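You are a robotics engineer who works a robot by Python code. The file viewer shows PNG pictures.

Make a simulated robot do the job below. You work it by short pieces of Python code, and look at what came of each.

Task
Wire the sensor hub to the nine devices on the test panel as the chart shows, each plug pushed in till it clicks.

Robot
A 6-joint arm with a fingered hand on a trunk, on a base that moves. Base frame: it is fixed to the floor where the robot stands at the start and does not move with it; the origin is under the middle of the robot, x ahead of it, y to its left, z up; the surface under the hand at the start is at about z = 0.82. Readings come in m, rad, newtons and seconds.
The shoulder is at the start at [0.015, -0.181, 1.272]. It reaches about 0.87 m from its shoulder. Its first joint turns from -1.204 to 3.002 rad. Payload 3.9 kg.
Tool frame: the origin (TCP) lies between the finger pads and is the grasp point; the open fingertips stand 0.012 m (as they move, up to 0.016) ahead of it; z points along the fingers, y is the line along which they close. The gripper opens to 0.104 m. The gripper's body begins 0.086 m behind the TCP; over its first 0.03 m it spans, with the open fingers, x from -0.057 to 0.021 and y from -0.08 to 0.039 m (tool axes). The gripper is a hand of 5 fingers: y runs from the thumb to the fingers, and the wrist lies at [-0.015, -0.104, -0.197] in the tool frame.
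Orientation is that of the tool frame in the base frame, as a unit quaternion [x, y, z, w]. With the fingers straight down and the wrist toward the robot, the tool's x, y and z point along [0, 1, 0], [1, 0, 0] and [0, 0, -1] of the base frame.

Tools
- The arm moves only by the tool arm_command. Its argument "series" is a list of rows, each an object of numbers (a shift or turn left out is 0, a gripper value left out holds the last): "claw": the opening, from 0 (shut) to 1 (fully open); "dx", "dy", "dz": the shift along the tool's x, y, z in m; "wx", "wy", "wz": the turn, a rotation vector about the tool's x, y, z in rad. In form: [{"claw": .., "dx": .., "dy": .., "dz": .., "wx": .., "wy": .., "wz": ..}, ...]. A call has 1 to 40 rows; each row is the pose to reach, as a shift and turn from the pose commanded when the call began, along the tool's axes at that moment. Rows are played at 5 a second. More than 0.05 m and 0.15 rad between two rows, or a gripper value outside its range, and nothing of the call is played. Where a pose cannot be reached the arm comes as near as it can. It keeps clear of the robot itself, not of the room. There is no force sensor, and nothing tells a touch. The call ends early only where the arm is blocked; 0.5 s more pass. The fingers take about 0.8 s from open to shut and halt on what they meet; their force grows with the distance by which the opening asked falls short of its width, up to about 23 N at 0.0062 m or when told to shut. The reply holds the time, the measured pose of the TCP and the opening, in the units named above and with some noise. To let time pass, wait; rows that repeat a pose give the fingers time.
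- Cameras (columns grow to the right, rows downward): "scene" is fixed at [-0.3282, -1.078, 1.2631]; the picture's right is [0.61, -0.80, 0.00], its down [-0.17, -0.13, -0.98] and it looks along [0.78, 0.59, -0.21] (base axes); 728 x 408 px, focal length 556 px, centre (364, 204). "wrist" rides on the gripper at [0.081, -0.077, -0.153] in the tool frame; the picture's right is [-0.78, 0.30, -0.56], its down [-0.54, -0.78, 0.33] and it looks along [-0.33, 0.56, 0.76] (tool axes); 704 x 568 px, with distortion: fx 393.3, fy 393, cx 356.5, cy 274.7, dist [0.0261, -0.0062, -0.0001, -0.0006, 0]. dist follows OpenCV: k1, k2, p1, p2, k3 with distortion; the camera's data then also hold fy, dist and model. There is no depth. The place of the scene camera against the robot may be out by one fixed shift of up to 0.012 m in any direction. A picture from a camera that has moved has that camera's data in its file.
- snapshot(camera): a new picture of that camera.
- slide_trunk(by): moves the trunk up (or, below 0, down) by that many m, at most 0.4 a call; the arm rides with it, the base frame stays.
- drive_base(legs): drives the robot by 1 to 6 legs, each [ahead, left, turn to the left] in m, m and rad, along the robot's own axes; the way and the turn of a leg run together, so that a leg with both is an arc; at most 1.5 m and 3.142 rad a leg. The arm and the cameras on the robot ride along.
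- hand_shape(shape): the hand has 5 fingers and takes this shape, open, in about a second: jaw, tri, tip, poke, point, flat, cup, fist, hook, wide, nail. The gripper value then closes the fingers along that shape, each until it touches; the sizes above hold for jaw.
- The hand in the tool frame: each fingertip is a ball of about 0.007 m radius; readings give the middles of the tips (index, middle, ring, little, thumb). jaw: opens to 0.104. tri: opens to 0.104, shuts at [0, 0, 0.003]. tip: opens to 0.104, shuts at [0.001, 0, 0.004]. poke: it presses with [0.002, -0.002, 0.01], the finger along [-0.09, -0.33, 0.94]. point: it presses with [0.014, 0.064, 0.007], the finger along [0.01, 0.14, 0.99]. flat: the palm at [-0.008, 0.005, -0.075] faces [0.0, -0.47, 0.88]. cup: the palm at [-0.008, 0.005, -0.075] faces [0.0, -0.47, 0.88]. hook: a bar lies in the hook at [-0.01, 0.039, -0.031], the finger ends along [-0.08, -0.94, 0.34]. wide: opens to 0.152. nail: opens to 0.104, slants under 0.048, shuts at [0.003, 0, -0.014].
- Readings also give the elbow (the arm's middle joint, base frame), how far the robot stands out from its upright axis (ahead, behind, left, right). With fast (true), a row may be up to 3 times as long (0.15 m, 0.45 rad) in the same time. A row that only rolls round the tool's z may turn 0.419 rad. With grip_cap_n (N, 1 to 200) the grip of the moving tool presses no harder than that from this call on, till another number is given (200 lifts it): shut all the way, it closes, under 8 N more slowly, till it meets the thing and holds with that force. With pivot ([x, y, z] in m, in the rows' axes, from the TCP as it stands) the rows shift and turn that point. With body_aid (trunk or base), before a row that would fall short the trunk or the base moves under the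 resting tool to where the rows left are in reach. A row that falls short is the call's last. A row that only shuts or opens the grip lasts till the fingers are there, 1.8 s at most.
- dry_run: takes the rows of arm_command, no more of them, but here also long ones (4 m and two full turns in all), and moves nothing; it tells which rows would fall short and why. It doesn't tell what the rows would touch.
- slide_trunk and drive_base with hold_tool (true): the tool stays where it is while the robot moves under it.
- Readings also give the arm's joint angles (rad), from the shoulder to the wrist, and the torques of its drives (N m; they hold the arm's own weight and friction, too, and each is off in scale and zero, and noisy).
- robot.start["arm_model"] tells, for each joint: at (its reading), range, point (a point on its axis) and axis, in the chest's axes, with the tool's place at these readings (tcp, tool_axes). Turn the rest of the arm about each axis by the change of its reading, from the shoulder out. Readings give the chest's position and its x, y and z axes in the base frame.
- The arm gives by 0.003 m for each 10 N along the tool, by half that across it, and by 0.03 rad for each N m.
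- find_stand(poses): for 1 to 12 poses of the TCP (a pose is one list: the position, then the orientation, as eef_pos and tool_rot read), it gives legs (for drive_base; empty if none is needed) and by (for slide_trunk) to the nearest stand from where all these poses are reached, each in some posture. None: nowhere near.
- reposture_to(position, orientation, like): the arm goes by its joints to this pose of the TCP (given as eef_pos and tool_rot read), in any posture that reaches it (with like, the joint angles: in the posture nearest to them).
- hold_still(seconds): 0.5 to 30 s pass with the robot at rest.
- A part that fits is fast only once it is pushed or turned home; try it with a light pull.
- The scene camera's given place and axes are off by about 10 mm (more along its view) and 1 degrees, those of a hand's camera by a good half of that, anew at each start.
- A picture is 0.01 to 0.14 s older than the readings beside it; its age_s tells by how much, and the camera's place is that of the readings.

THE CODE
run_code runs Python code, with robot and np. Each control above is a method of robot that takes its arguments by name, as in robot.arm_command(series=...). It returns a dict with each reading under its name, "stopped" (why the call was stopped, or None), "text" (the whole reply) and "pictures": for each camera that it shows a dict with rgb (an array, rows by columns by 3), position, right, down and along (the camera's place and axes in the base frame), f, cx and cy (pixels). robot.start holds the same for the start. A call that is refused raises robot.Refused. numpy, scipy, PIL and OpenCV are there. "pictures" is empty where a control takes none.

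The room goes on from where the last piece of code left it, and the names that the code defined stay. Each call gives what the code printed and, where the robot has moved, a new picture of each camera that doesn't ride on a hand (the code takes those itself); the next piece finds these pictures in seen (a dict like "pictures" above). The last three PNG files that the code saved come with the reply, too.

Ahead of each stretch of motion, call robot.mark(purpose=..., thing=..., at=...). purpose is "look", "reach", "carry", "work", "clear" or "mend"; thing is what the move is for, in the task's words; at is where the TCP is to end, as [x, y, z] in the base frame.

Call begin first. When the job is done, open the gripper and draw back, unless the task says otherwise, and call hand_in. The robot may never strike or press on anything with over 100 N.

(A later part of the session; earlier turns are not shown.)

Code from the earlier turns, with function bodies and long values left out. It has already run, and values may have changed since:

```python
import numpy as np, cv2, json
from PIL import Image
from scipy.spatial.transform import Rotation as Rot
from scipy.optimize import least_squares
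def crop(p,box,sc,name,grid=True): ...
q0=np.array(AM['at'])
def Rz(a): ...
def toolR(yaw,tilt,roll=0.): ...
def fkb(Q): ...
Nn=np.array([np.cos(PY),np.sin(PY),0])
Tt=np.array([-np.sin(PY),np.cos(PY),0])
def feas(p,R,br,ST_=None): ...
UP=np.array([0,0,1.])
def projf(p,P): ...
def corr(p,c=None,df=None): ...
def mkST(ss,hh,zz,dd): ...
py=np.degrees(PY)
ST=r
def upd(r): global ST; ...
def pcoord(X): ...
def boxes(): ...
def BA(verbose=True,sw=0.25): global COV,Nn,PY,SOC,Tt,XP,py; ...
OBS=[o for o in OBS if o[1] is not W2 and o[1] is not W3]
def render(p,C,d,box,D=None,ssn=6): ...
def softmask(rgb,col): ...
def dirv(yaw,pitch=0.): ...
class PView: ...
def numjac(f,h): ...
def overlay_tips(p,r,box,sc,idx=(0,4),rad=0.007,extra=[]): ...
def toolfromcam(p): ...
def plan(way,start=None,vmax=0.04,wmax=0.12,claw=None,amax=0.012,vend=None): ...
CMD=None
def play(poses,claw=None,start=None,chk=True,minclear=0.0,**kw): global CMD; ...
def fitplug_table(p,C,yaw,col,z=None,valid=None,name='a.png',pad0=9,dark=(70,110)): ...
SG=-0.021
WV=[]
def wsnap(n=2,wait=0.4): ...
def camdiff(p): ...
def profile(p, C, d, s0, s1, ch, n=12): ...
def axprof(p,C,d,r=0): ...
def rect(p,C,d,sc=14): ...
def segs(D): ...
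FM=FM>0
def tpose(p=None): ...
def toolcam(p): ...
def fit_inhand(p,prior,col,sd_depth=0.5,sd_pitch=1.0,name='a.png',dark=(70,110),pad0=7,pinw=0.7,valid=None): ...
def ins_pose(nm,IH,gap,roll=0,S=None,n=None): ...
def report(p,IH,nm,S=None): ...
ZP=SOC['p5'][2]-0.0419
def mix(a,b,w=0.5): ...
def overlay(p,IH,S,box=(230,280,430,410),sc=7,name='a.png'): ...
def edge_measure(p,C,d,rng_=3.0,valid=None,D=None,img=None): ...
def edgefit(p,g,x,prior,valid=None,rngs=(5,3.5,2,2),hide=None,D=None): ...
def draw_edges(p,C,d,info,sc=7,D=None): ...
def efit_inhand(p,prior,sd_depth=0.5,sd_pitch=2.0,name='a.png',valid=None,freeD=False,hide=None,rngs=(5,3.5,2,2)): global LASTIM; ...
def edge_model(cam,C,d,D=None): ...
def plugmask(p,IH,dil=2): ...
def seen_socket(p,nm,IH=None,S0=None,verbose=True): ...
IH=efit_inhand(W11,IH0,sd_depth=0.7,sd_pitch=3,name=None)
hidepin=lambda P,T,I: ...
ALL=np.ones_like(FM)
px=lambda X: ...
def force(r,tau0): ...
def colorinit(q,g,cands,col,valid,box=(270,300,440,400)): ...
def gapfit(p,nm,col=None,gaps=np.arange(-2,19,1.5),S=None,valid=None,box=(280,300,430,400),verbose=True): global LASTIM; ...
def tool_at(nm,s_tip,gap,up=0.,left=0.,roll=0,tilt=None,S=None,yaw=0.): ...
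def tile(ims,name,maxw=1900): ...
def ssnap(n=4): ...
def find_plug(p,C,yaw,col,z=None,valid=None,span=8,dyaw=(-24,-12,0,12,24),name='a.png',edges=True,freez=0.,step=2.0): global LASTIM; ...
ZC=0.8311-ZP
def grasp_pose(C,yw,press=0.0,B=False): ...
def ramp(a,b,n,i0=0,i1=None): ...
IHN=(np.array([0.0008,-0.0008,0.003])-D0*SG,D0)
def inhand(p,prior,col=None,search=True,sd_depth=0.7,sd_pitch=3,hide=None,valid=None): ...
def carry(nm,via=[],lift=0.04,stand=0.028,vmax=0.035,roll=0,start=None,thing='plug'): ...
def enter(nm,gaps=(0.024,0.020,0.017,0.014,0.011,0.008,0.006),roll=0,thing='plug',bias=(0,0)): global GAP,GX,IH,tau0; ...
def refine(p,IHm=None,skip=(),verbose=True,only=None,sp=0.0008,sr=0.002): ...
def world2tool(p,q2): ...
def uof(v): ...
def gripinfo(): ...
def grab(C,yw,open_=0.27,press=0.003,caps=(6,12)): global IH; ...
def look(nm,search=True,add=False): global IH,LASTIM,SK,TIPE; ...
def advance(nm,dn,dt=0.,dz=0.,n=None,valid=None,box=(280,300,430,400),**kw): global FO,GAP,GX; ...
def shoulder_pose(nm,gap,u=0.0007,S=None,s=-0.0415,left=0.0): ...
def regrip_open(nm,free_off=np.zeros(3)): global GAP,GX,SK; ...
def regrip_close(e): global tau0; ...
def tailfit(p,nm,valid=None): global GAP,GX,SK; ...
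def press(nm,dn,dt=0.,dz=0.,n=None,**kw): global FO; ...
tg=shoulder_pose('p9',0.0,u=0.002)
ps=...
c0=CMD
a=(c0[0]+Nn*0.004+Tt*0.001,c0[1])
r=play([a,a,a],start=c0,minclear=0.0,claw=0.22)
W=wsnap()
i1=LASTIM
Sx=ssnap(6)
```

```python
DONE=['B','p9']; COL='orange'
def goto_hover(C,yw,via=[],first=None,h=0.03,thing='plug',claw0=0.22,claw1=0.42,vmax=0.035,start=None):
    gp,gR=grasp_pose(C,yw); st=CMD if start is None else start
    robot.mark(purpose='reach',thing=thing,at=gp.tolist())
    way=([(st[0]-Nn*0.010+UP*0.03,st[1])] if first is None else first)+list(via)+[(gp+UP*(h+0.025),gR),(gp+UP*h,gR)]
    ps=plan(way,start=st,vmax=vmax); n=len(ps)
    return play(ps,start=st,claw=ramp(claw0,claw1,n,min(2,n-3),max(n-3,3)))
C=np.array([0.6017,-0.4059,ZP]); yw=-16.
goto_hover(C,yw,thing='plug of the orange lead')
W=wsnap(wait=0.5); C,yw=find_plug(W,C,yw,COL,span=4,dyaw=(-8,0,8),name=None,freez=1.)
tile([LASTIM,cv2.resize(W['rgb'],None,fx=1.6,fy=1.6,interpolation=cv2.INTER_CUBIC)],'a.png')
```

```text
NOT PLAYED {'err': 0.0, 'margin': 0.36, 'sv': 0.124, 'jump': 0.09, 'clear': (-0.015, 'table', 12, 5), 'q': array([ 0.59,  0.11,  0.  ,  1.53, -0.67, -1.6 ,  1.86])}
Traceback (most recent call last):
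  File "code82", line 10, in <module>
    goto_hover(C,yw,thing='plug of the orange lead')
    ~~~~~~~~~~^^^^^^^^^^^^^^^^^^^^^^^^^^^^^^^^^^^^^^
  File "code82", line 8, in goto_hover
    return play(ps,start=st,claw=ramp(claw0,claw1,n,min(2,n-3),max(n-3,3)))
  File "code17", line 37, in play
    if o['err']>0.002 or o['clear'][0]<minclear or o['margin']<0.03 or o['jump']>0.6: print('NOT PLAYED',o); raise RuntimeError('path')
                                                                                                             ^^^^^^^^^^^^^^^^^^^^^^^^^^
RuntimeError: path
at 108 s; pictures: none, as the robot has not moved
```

```python
print(ST['elbow'],ST['chest position'],ST['robot x, y, heading'],ST['trunk travel left (down, up)'])
TRK={0.0:(-0.0255,0.0203),-0.12:(-0.002,0.108)}
def chestmodel(STs):
    zs=np.array(sorted(TRK)); xs=np.array([TRK[z][0] for z in zs]); ps=np.array([TRK[z][1] for z in zs]); dz=STs[:,3]
    def ex(v): return np.where(dz>zs[-1],v[-1]+(dz-zs[-1])*(v[-1]-v[-2])/(zs[-1]-zs[-2]),np.where(dz<zs[0],v[0]+(dz-zs[0])*(v[1]-v[0])/(zs[1]-zs[0]),np.interp(dz,zs,v)))
    B=Rot.from_euler('z',STs[:,2:3]).as_matrix(); loc=np.c_[ex(xs),np.full(len(dz),-0.001),1.27+dz]
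    c=np.einsum('nij,nj->ni',B,loc)+np.c_[STs[:,:2],np.zeros(len(dz))]
    C=B@Rot.from_euler('x',-0.004).as_matrix()@Rot.from_euler('y',ex(ps)[:,None]).as_matrix(); return c,C
def tochest(STs,p,R):
    c,C=chestmodel(STs); return np.einsum('nji,nj->ni',C,np.array(p)-c),C.transpose(0,2,1)@R
def armclear(STs,Q):
    c,C=chestmodel(STs); p,R,pts,axs=fkb(Q); w5=pts[:,4]-axs[:,4]*0.0616
    X=np.stack([w5,(w5+pts[:,3])/2,pts[:,3],pts[:,2]],1); X=np.einsum('nij,nkj->nki',C,X)+c[:,None]; rad=np.array([0.055,0.045,0.055,0.065]); P=pcoord(X); best=np.full(len(Q),9.)
    for nm,a,b,c_ in boxes():
        lo=np.array([a[0],b[0],c_[0]]);hi=np.array([a[1],b[1],c_[1]]); best=np.minimum(best,(np.linalg.norm(np.maximum(np.maximum(lo-P,P-hi),0),axis=2)-rad).min(1))
    return best
def stands(ST_,targets,top=6,br='dn',cur=None,wmove=0.0,minc=0.045):
    ms=[];cs=[];qs=[]
    for p,R in targets:
        m,Q=feas(p,R,br,ST_); c=armclear(ST_,np.where(m[:,None]>0,Q,q0)); ms.append(m); cs.append(c); qs.append(Q)
    ms=np.array(ms); cs=np.array(cs); w=np.minimum(ms,0.6).min(0)+0.05*ms.mean(0)-8*np.maximum(0,minc-cs.min(0))
    if cur is not None: w=w-wmove*(np.hypot(ST_[:,4]-cur[0],ST_[:,5]-cur[1])+0.3*np.abs(ST_[:,2]-np.radians(cur[2]))+0.5*np.abs(ST_[:,3]-cur[3]))
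    o=np.argsort(-w)[:top]
    for i in o: print('s %.2f d %.2f h %.0f z %.2f'%(ST_[i,4],ST_[i,5],np.degrees(ST_[i,2]),ST_[i,3]),'margins',ms[:,i].round(2),'clear',cs[:,i].round(2))
    return ST_[o],np.array(qs)[:,o]
def T_ins(nm): return [(SOC[nm]-Nn*0.07,toolR(py,35)),(SOC[nm]-Nn*0.025,toolR(py,35))]
def T_pick(xy,yw): gp,gR=grasp_pose(np.r_[xy,ZP],yw); return [(gp,gR),(gp+UP*0.07,gR)]
tg=T_pick((0.6017,-0.4059),-16)+T_ins('p5')+T_pick((0.595,-0.457),-8)+T_ins('TRAY')
stands(mkST([0],[0],[0],[0])*0+mkST([0],[0],[0],[0]),tg)
stands(mkST([0],[0],[0.04,0.02,0,-0.02,-0.04,-0.06,-0.08],[0]),tg); print()
stands(mkST(np.arange(-0.1,0.31,0.05),[-20,-10,0,10,20],[0.06,0.03,0,-0.03,-0.06],[0,0.05]),tg);
```

```text
[0.2514, -0.2564, 0.9084] [0.0014, -0.0025, 1.151] [0.0019, -0.0031, -0.0] [-0.255, 0.202]
s 0.00 d 0.00 h 0 z 0.00 margins [0.49 0.49 0.33 0.36 0.62 0.65 0.7  0.66] clear [0.06 0.1  0.1  0.1  0.06 0.1  0.15 0.11]
s 0.00 d 0.00 h 0 z 0.02 margins [0.48 0.49 0.34 0.36 0.62 0.64 0.75 0.61] clear [0.06 0.11 0.1  0.1  0.06 0.11 0.15 0.11]
s 0.00 d 0.00 h 0 z 0.00 margins [0.49 0.49 0.33 0.36 0.62 0.65 0.7  0.66] clear [0.06 0.1  0.1  0.1  0.06 0.1  0.15 0.11]
s 0.00 d 0.00 h 0 z -0.02 margins [0.49 0.5  0.33 0.35 0.64 0.66 0.64 0.7 ] clear [0.06 0.09 0.09 0.1  0.06 0.09 0.14 0.11]
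s 0.00 d 0.00 h 0 z -0.04 margins [0.49 0.5  0.32 0.35 0.65 0.61 0.59 0.73] clear [0.04 0.07 0.07 0.09 0.04 0.07 0.13 0.1 ]
s 0.00 d 0.00 h 0 z 0.04 margins [0.48 0.49 0.34 0.26 0.61 0.63 0.8  0.54] clear [0.06 0.13 0.1  0.1  0.06 0.13 0.15 0.11]
s 0.00 d 0.00 h 0 z -0.06 margins [0.5  0.47 0.32 0.35 0.66 0.56 0.54 0.67] clear [0.03 0.05 0.06 0.08 0.03 0.05 0.11 0.1 ]

s 0.05 d 0.05 h 10 z 0.06 margins [0.62 0.62 0.58 0.59 0.7  0.77 0.56 0.66] clear [0.06 0.13 0.1  0.1  0.06 0.13 0.17 0.12]
s 0.05 d 0.00 h 10 z 0.03 margins [0.68 0.62 0.6  0.61 0.79 0.78 0.62 0.55] clear [0.06 0.12 0.1  0.1  0.06 0.13 0.16 0.11]
s 0.05 d 0.00 h 10 z 0.00 margins [0.72 0.53 0.62 0.62 0.83 0.69 0.56 0.58] clear [0.06 0.1  0.08 0.1  0.06 0.12 0.16 0.11]
s 0.15 d 0.05 h 0 z -0.03 margins [0.75 0.57 0.65 0.64 0.91 0.76 0.58 0.52] clear [0.05 0.09 0.06 0.08 0.06 0.11 0.15 0.1 ]
s 0.10 d 0.05 h 0 z 0.00 margins [0.7  0.6  0.52 0.52 0.86 0.75 0.7  0.64] clear [0.06 0.09 0.08 0.09 0.06 0.11 0.15 0.1 ]
s 0.10 d 0.05 h 0 z 0.03 margins [0.68 0.69 0.51 0.52 0.82 0.85 0.73 0.59] clear [0.06 0.11 0.1  0.1  0.06 0.12 0.15 0.11]
at 108 s; pictures: none, as the robot has not moved
```

```python
robot.mark(purpose='clear',thing='blue plug in port 9',at=(CMD[0]+UP*0.11).tolist())
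r=upd(robot.slide_trunk(by=0.11)); print(r['text'])
W=wsnap(); Image.fromarray(W['rgb']).resize((1408,1136),Image.BICUBIC).save('a.png')
Sx=ssnap(6); crop(Sx,(330,245,490,370),9,'b.png')
q2,ob=refine(W,skip=DONE)
for k,uv in ob.items(): OBS.append(('wrist',W,k,uv))
```

```text
time_s: 110.4
eef_pos: [0.6219, -0.4569, 0.9784]
tool_rot: [0.954, -0.103, 0.278, 0.033]
finger_gap: 0.0234
shape: tip
fingertips: [[-0.0008, 0.0173, 0.0037], [-0.009, -0.0035, -0.0467], [-0.0246, -0.0075, -0.055], [-0.0364, -0.0073, -0.0615], [-0.0005, -0.0195, 0.0031]]
joint angles: [0.724, 0.215, 0.0, 1.192, -0.553, -1.454, 1.817]
joint torques: [17.1, 4.2, 0.07, 7.12, -1.3, 0.37, -0.18]
elbow: [0.2476, -0.253, 1.0301]
trunk travel left (down, up): [-0.365, 0.092]
robot x, y, heading: [0.002, -0.0031, -0.0]
stands out: [0.639, 0.284, 0.284, 0.499]
chest position: [-0.0217, -0.0032, 1.2578]
chest axes: [[0.9996, 0.0001, -0.027], [0.0, 1.0, 0.0028], [0.027, -0.0028, 0.9996]]
rings ['p7', 'p8', 'HORN', 'TRAY', 'BEACON'] res px 0.23 e mm [ 0.3 -0.2 -0.5] mrad [-0.6 -0.9 -0.7] sd depth 0.10
at 110 s; pictures: scene, a.png, b.png
```

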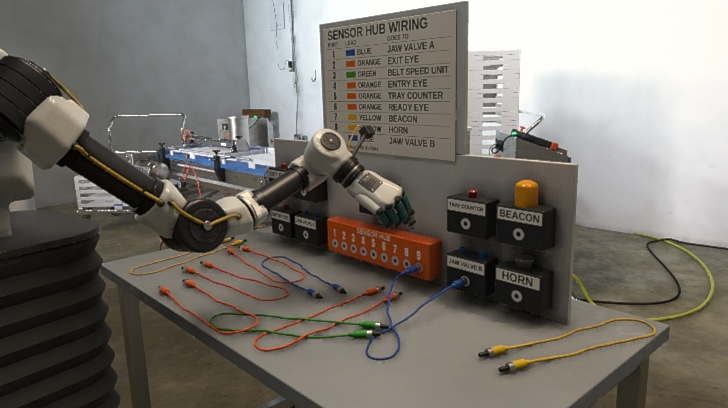

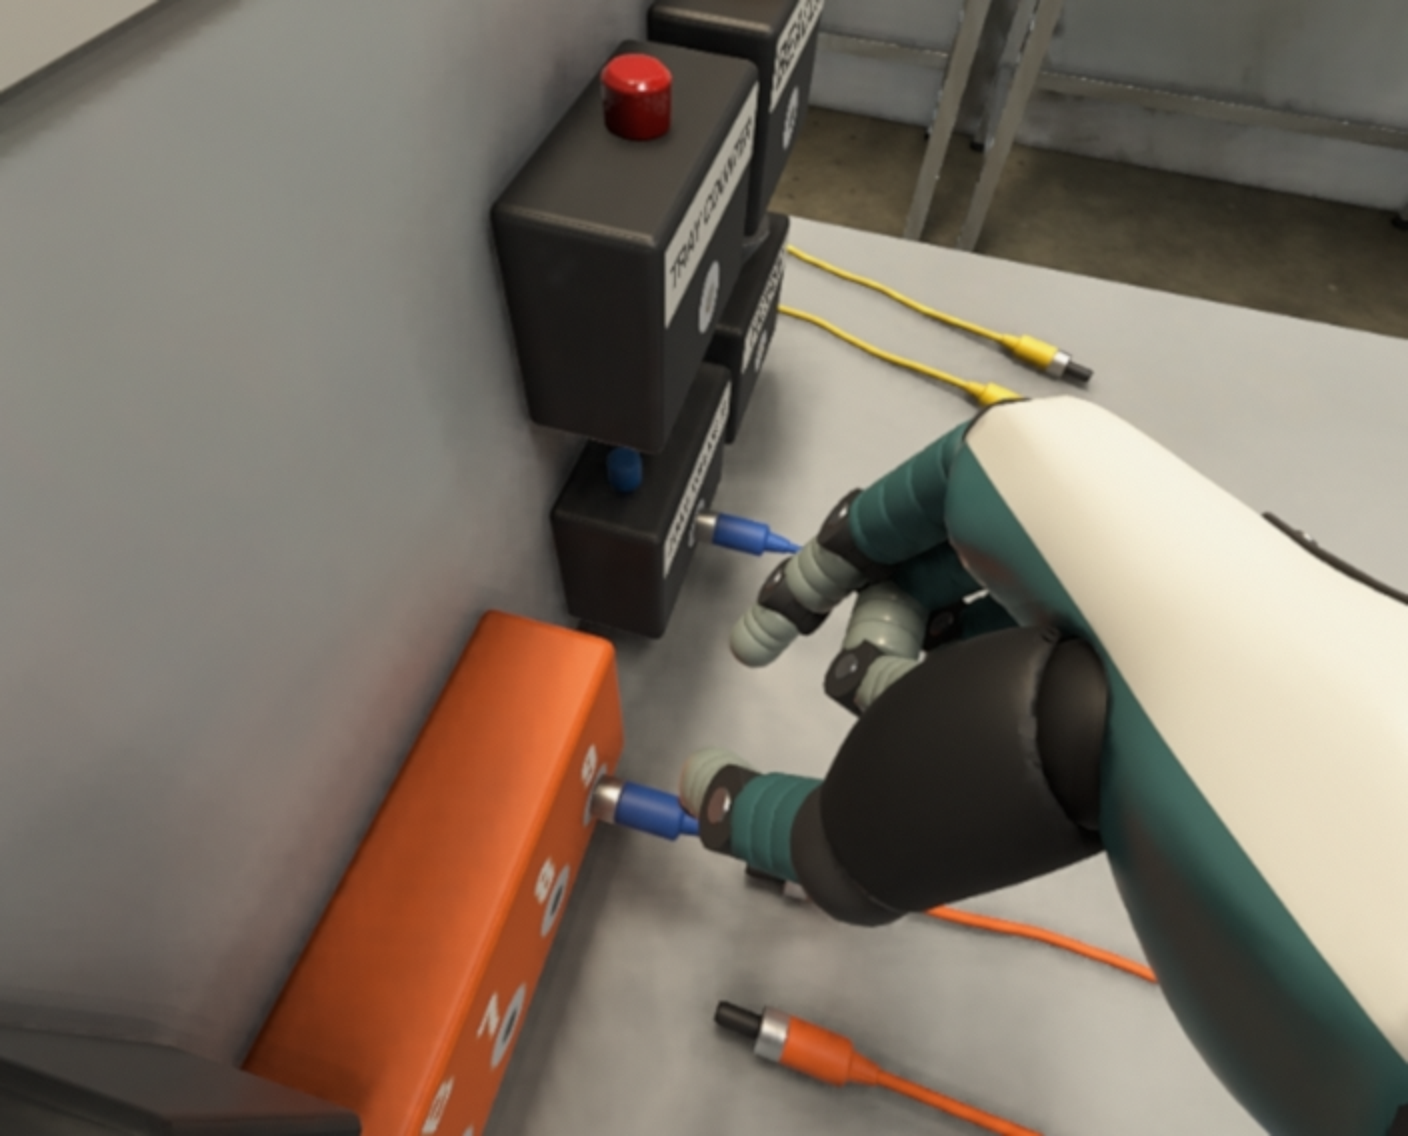

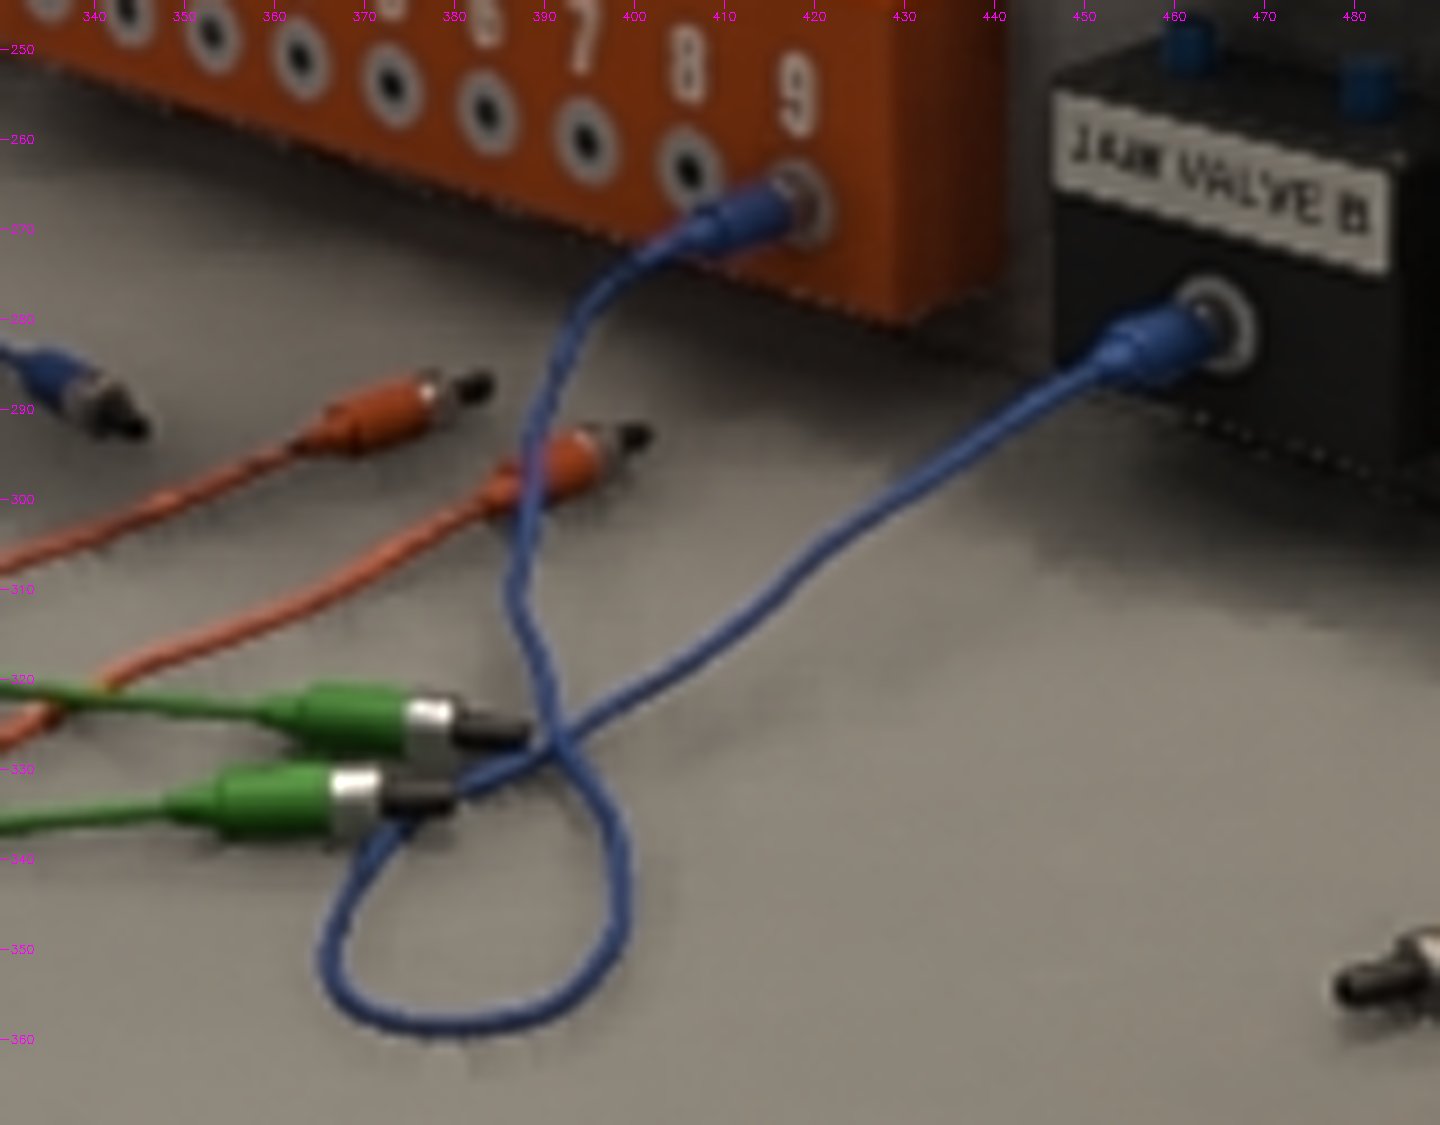

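```python
TRK[-0.01]=(-0.0237,0.027); TRK.pop(0.0)
def seat_check(nm,col,cams):
    out=[]
    def g(x):
        d=Nn+Tt*np.radians(x[1])+UP*np.radians(x[2]); d/=np.linalg.norm(d); return SOC[nm]-d*x[0]*1e-3,d
    VV=[PView(q,*g([0,0,0]),col,pad=4,pinw=0.0) for q in cams]; f=lambda x:np.concatenate([v.res(*g(x),0.8) for v in VV])
    x=least_squares(f,[0.5,0,0],jac=numjac(f,[.3,.6,.6]),max_nfev=15).x; print(nm,'gap %.1f yaw %.1f pitch %.1f'%tuple(x)); return x
for nm in ('B','p9'): seat_check(nm,'blue',[corr(Sx)]); seat_check(nm,'blue',[corr(Sx),q2])
C,yw=find_plug(W,np.array([0.6017,-0.4059,ZP]),-16,COL,span=6,dyaw=(-8,0,8),name=None); i1=LASTIM
goto_hover(C,yw,thing='plug of the orange lead',first=[],start=tpose())
W=wsnap(wait=0.5); C,yw=find_plug(W,C,yw,COL,span=4,dyaw=(-8,0,8),name=None,freez=1.)
tile([LASTIM,cv2.resize(W['rgb'],None,fx=1.6,fy=1.6,interpolation=cv2.INTER_CUBIC)],'a.png')
```

```text
B gap -1.8 yaw -8.3 pitch 0.6
B gap 0.7 yaw -1.1 pitch -2.7
p9 gap 2.3 yaw 0.6 pitch -2.3
p9 gap 0.4 yaw 0.3 pitch 1.2
plug at [ 0.6023 -0.4049  0.8287] yaw -13.5 shift [0.4 0.1] n 111 med 0.11
t 111.9 pos [ 0.5776 -0.3997  0.8655] err mm [-1.8  0.2  4.4] mrad [-0.  4.  4.] gap 0.0418
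plug at [ 0.6009 -0.4044  0.8304] yaw -13.6 shift [-1.4  0.5  1.9 -0.5] n 111 med 0.15
at 112 s; pictures: scene, a.png
```

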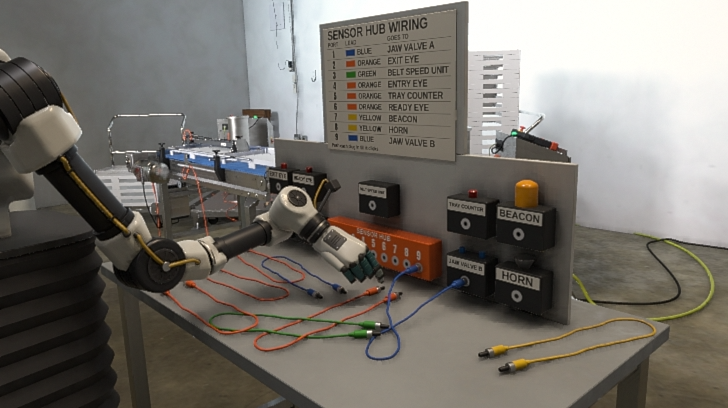

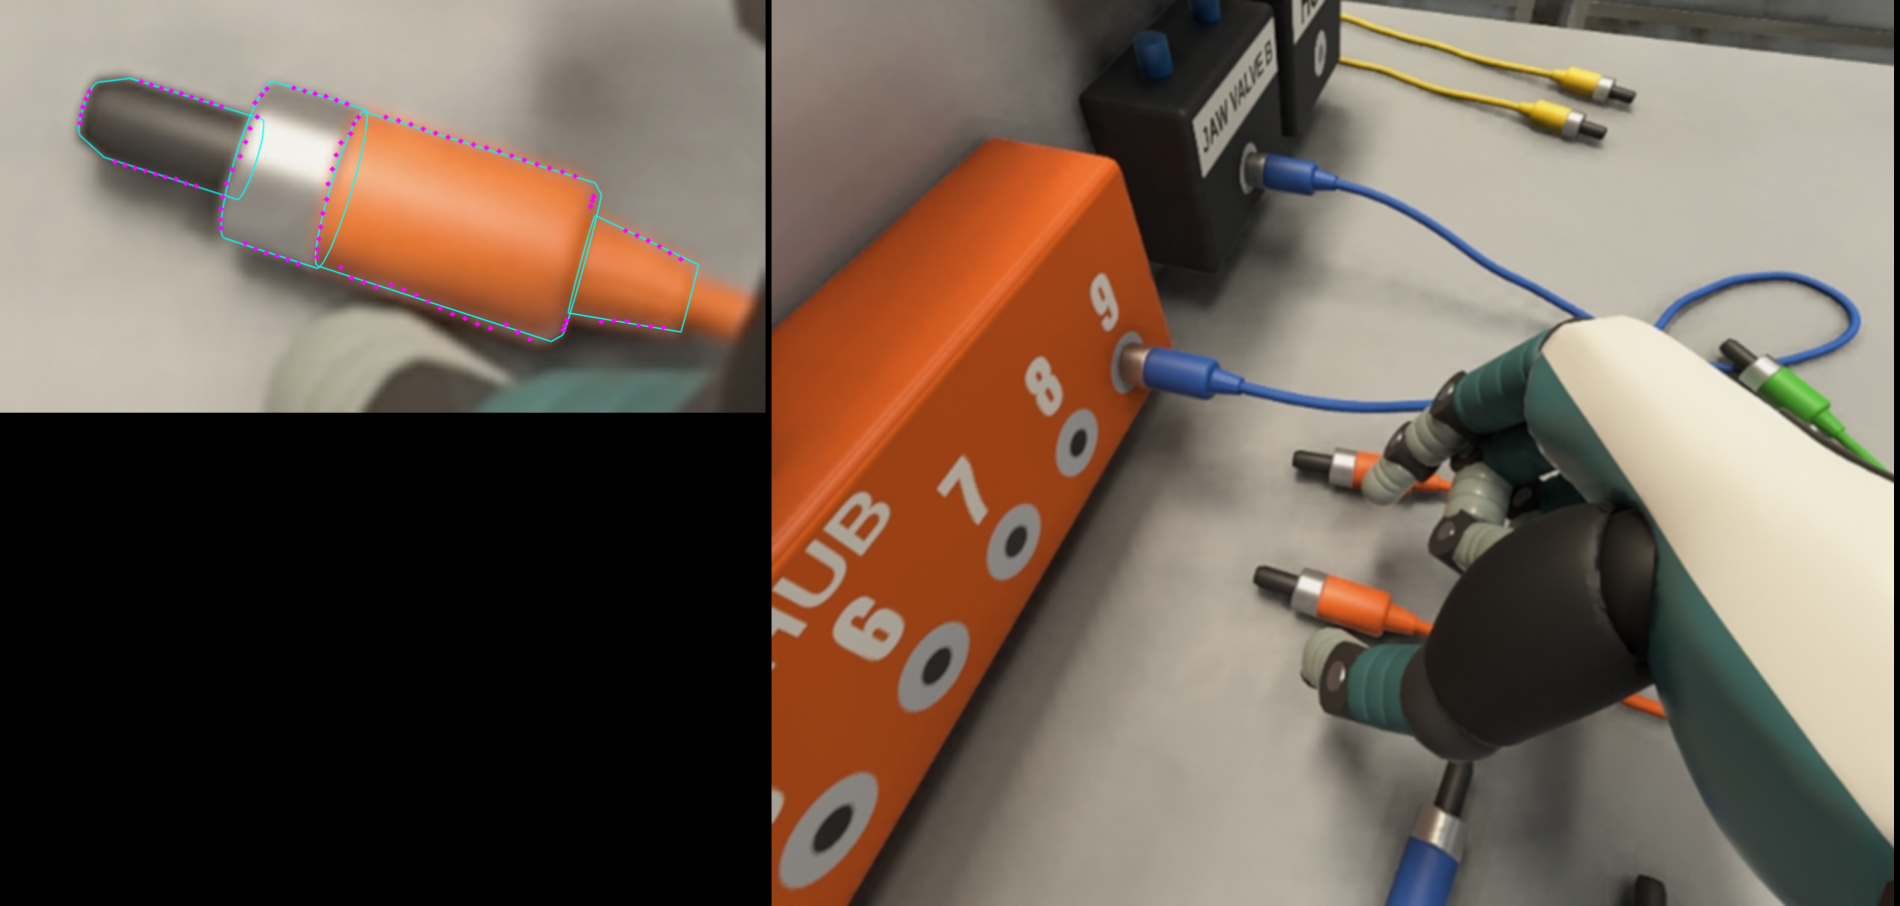

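```python
q2,ob=refine(W,skip=DONE); print('camera height error mm',(q2['position']-corr(W)['position'])*1e3)
def grab(C,yw,open_=0.25,press=0.003,cap=12):
    global IH
    gp,gR=grasp_pose(C,yw,press); st=tpose()
    ps=plan([(gp+UP*0.012,gR),(gp,gR)],start=st,vmax=0.012,amax=0.008,vend=0.004); n=len(ps)
    cl=[0.21,0.175,0.145,0.12,0.095,0.075]
    r=play(ps+[ps[-1]]*len(cl),start=st,claw=[open_]*n+cl,minclear=-0.006,grip_cap_n=cap)
    W=wsnap(); P,R=tpose(); print('height over nominal contact mm %.1f'%((P[2]-ZP-ZC)*1e3))
    IH=inhand(W,IHN,sd_depth=2); gripinfo(); return r
C[2]=ZP; r=grab(C,yw); tile([LASTIM,crop(WV[-1],(320,280,450,420),5,None)],'a.png')
```

```text
rings ['p6', 'p7', 'p8', 'HORN'] res px 0.04 e mm [-0.7  0.3 -0. ] mrad [-0.5 -2.  -1.6] sd depth 0.22
camera height error mm [ 0.6605  0.329  -0.1952]
t 114.5 pos [ 0.5764 -0.3987  0.8317] err mm [-1.6  0.7  3.6] mrad [-2.  1. -0.] gap 0.0189
height over nominal contact mm -1.9
search (np.float64(1.5), -1, 3)
in hand: d(along,side,depth mm; yaw,away deg) [-0.43  0.4  -1.71 -2.57 -0.19] grip pt [ 2.7 -0.9  2.1] dir [ 0.819 -0.008  0.573] n 71 med 0.14
gap 0.0189 index [0.0011, 0.0111, 0.0032] thumb [0.0021, -0.0129, 0.0003] u: index -2.0 thumb 1.0 plug -0.2
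at 115 s; pictures: scene, a.png
```

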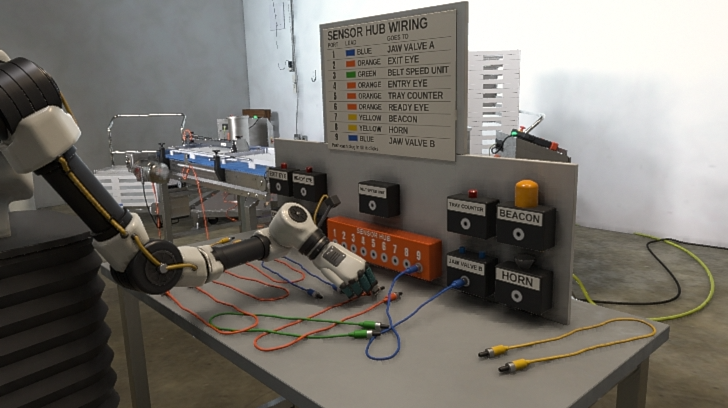

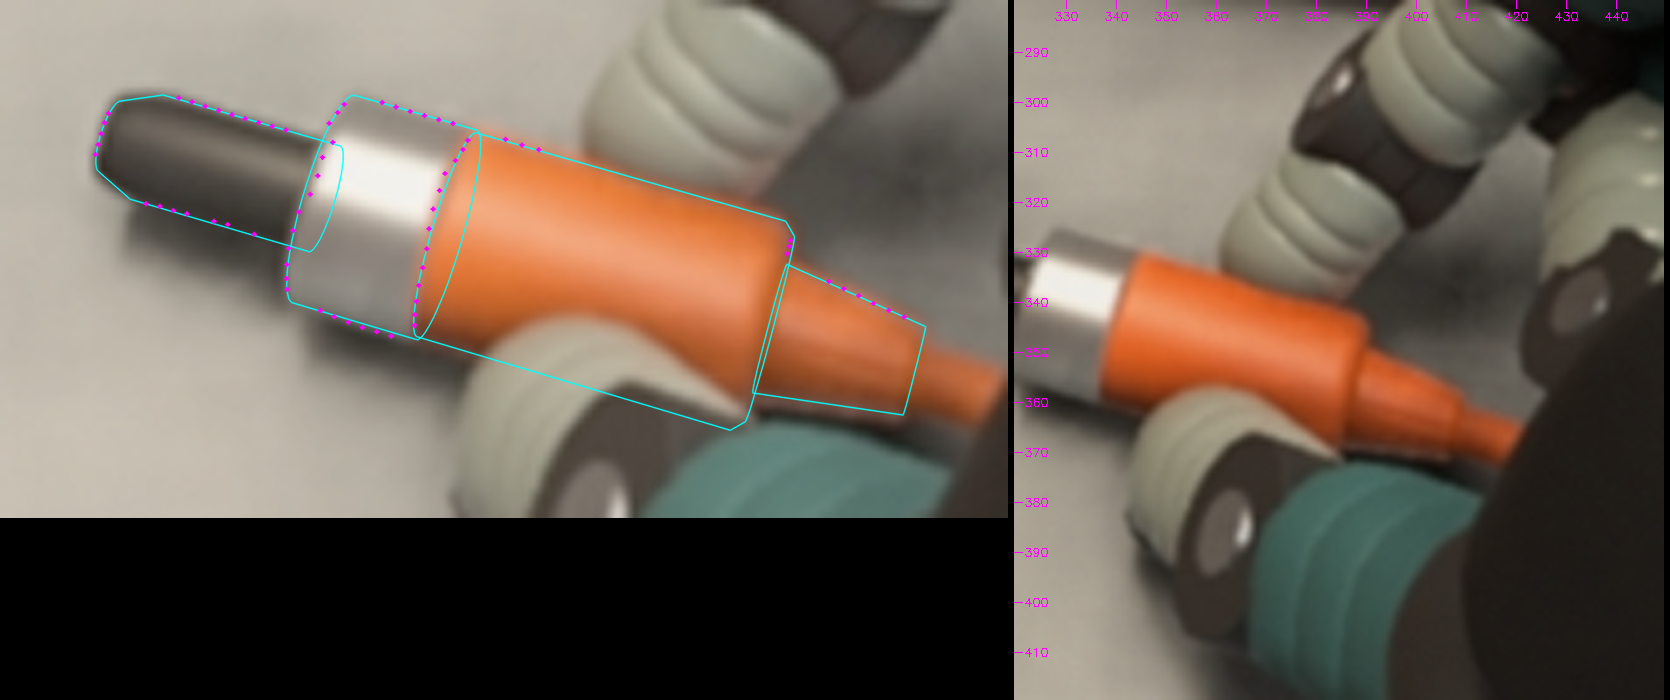

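```python
c0=CMD; a=(c0[0]+UP*0.0025,c0[1])
r=play([a,a,a],start=c0,minclear=-0.006); W=wsnap(); P,R=tpose(); print('height over nominal contact mm %.1f'%((P[2]-ZP-ZC)*1e3),r['joint torques'],WV[-2]['st']['joint torques'])
IH=inhand(W,IH,sd_depth=2); gripinfo(); tile([LASTIM,crop(WV[-1],(320,280,450,420),5,None)],'a.png')
```

```text
t 115.6 pos [ 0.5766 -0.3993  0.8321] err mm [-1.4  0.1  1.5] mrad [-1.  1.  0.] gap 0.0151
height over nominal contact mm -1.0 [13.7, 1.94, 0.01, 6.83, -1.26, 0.21, -0.23] [12.1, 1.8, -0.17, 5.39, -0.76, -0.01, -0.31]
search (np.float64(0.0), 1, 6)
in hand: d(along,side,depth mm; yaw,away deg) [-0.15  0.67  0.48  0.39  1.41] grip pt [ 1.9 -2.2  2.9] dir [ 0.775 -0.1    0.624] n 55 med 0.31
gap 0.0151 index [0.001, 0.0117, 0.0043] thumb [0.0006, -0.0131, 0.0016] u: index -2.9 thumb -1.0 plug -1.3
at 116 s; pictures: scene, a.png
```

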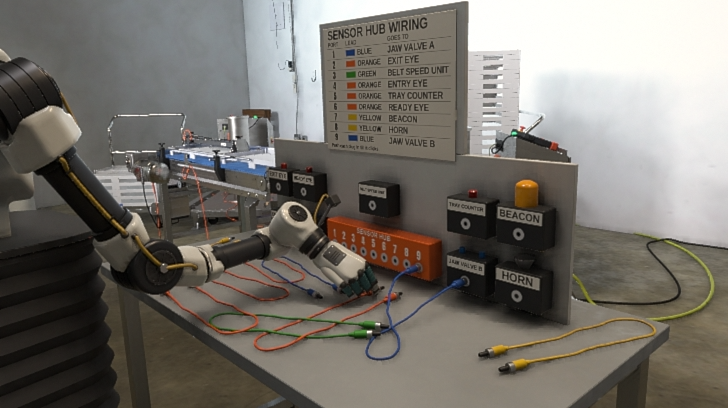

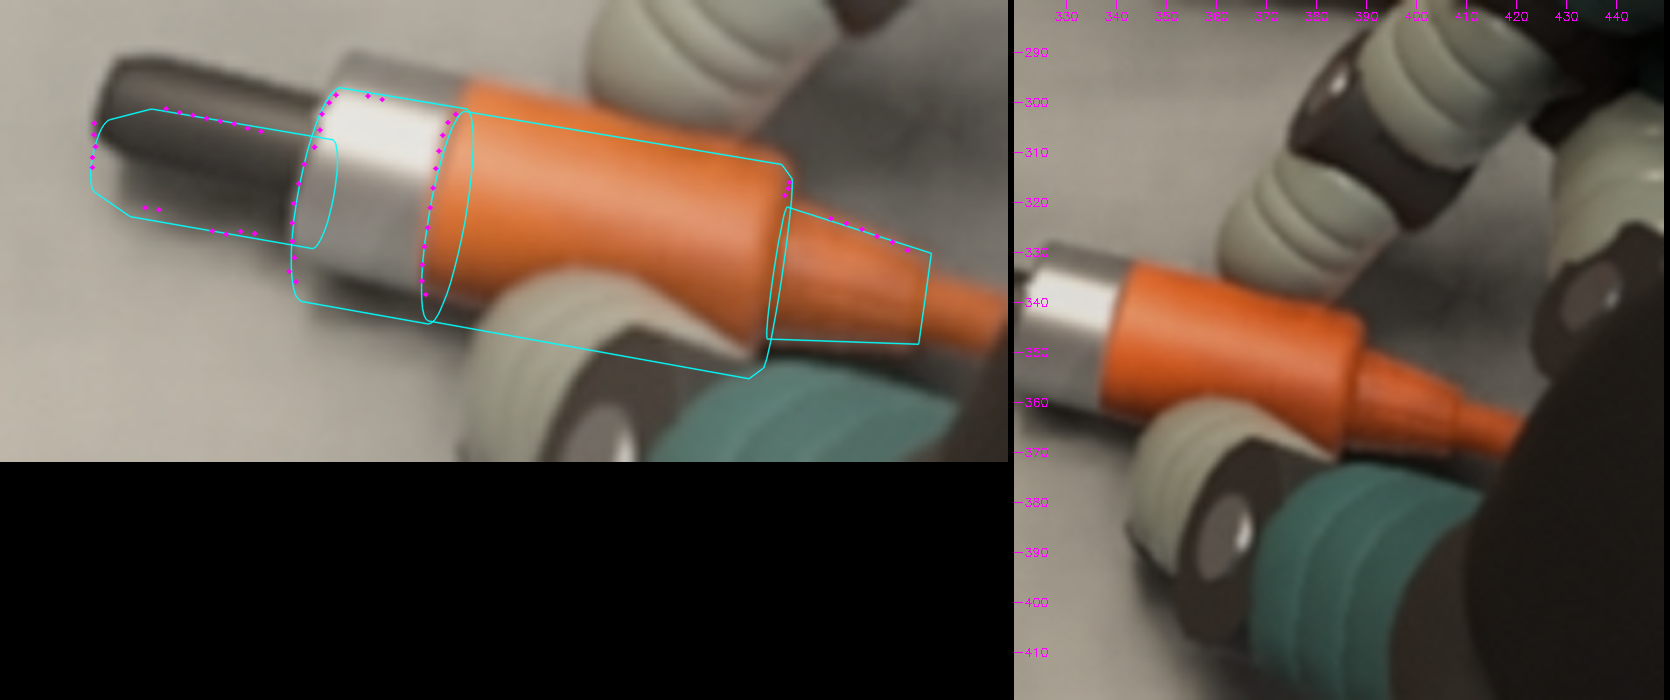

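```python
import io,contextlib
def inhand(p,prior,col=None,search=True,sd_depth=0.7,sd_pitch=3,hide=None,valid=None):
    global LASTIM
    col=col or COL; valid=FM if valid is None else valid; q=toolcam(p); cands=[prior]
    box=(270,300,440,400); mc=softmask(q['rgb'][box[1]:box[3],box[0]:box[2]],col); L=q['rgb'][box[1]:box[3],box[0]:box[2]].max(-1).astype(np.float32); mp=np.clip((85-L)/40,0,1)*(1-mc); v=valid[box[1]:box[3],box[0]:box[2]]
    if search:
        C0,d0=prior; G0=C0+d0*SG; vv=G0-q['position']; vv-=d0*(vv@d0); vv/=np.linalg.norm(vv); a=np.cross(d0,vv)
        def g(x):
            d=d0+a*np.radians(x[2]); d/=np.linalg.norm(d); return G0+(d0*x[0]+a*x[1])*1e-3-d*SG,d
        X=[(i,j,k) for i in np.arange(-6,6.1,1.5) for j in (-2,-1,0,1,2) for k in (-9,-6,-3,0,3,6,9)]; sc=[]
        for x in X:
            a_,b,c=render(q,*g(x),box,ssn=1); k=cv2.dilate(c,np.ones((7,7),np.uint8))-c
            sc.append((((c*(mc-0.5)-b*(mc-0.2))*v).sum(),(a_*(mp-0.3)*v).sum(),(k*(0.5-mc)*v).sum()))
        sc=np.array(sc); seen_=set()
        for w in ([1,0.7,0],[1,0.1,0.5],[1,0,1]):
            i=int((sc@w).argmax())
            if i not in seen_: seen_.add(i); cands.append(g(X[i]))
    best=None
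    for c in cands:
        buf=io.StringIO()
        with contextlib.redirect_stdout(buf): ih=efit_inhand(p,c,sd_depth=sd_depth,sd_pitch=sd_pitch,name=None,hide=hide,valid=valid,rngs=(3.5,2.5,2))
        e,n,w,I=edge_measure(q,*ih,1.5,valid); Pm,T,_=edge_model(q['position'],*ih); r=((projf(q,Pm)-e)*n).sum(1); s=(w*np.exp(-0.5*(r/0.5)**2)).sum()
        if best is None or s>best[0]: best=(s,ih,buf.getvalue(),LASTIM)
    ih=best[1]; G_=ih[0]+ih[1]*SG; print('in hand: score %.0f grip pt'%best[0],(G_*1e3).round(1),'yaw %.1f pitch %.1f'%(np.degrees(-ih[1][1]),np.degrees(np.arcsin(uof(ih[1])*1e-3))))
    LASTIM=best[3]; global HSCORE; HSCORE=best[0]; return ih
IH=inhand(WV[-1],IHN,sd_depth=2); gripinfo(); i1=LASTIM
cs=CMD; pre=ins_pose('p5',IH,0.024)
robot.mark(purpose='carry',thing='orange plug to port 5',at=ins_pose('p5',IH,0.01)[0].tolist())
ps=plan([(cs[0]+UP*0.03,cs[1]),(pre[0]-Nn*0.02+UP*0.003,pre[1]),pre],start=cs,vmax=0.03,amax=0.01,vend=0.006)
r=play(ps,start=cs,minclear=-0.006); e,d=look('p5',add=True); tile([i1,LASTIM],'a.png')
```

```text
in hand: score 59 grip pt [ 1.9 -0.6  3.8] yaw 3.1 pitch 0.5
gap 0.0151 index [0.001, 0.0117, 0.0043] thumb [0.0006, -0.0131, 0.0016] u: index -2.9 thumb -1.0 plug -2.0
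t 117.7 pos [ 0.6451 -0.3141  0.875 ] err mm [-1.1  1.7  2.3] mrad [ 0. -6. -2.] gap 0.0151
in hand: score 61 grip pt [ 1.9 -0.8  4.1] yaw 3.8 pitch 2.5
gap 0.0151 index [0.001, 0.0117, 0.0043] thumb [0.0006, -0.0131, 0.0016] u: index -2.9 thumb -1.0 plug -2.3
rings ['p3', 'p4', 'p5', 'p6', 'p7', 'p8', 'BELT'] res px 0.06 e mm [-0.5  0.3 -0.1] mrad [-0.6  0.7 -0.7] sd depth 0.08
collar (n,t,z) mm [-23.8    1.9    0.68] tip [-7.81  2.05  1.32] yaw,pitch deg [0.54 2.29]
at 118 s; pictures: scene, a.png
```

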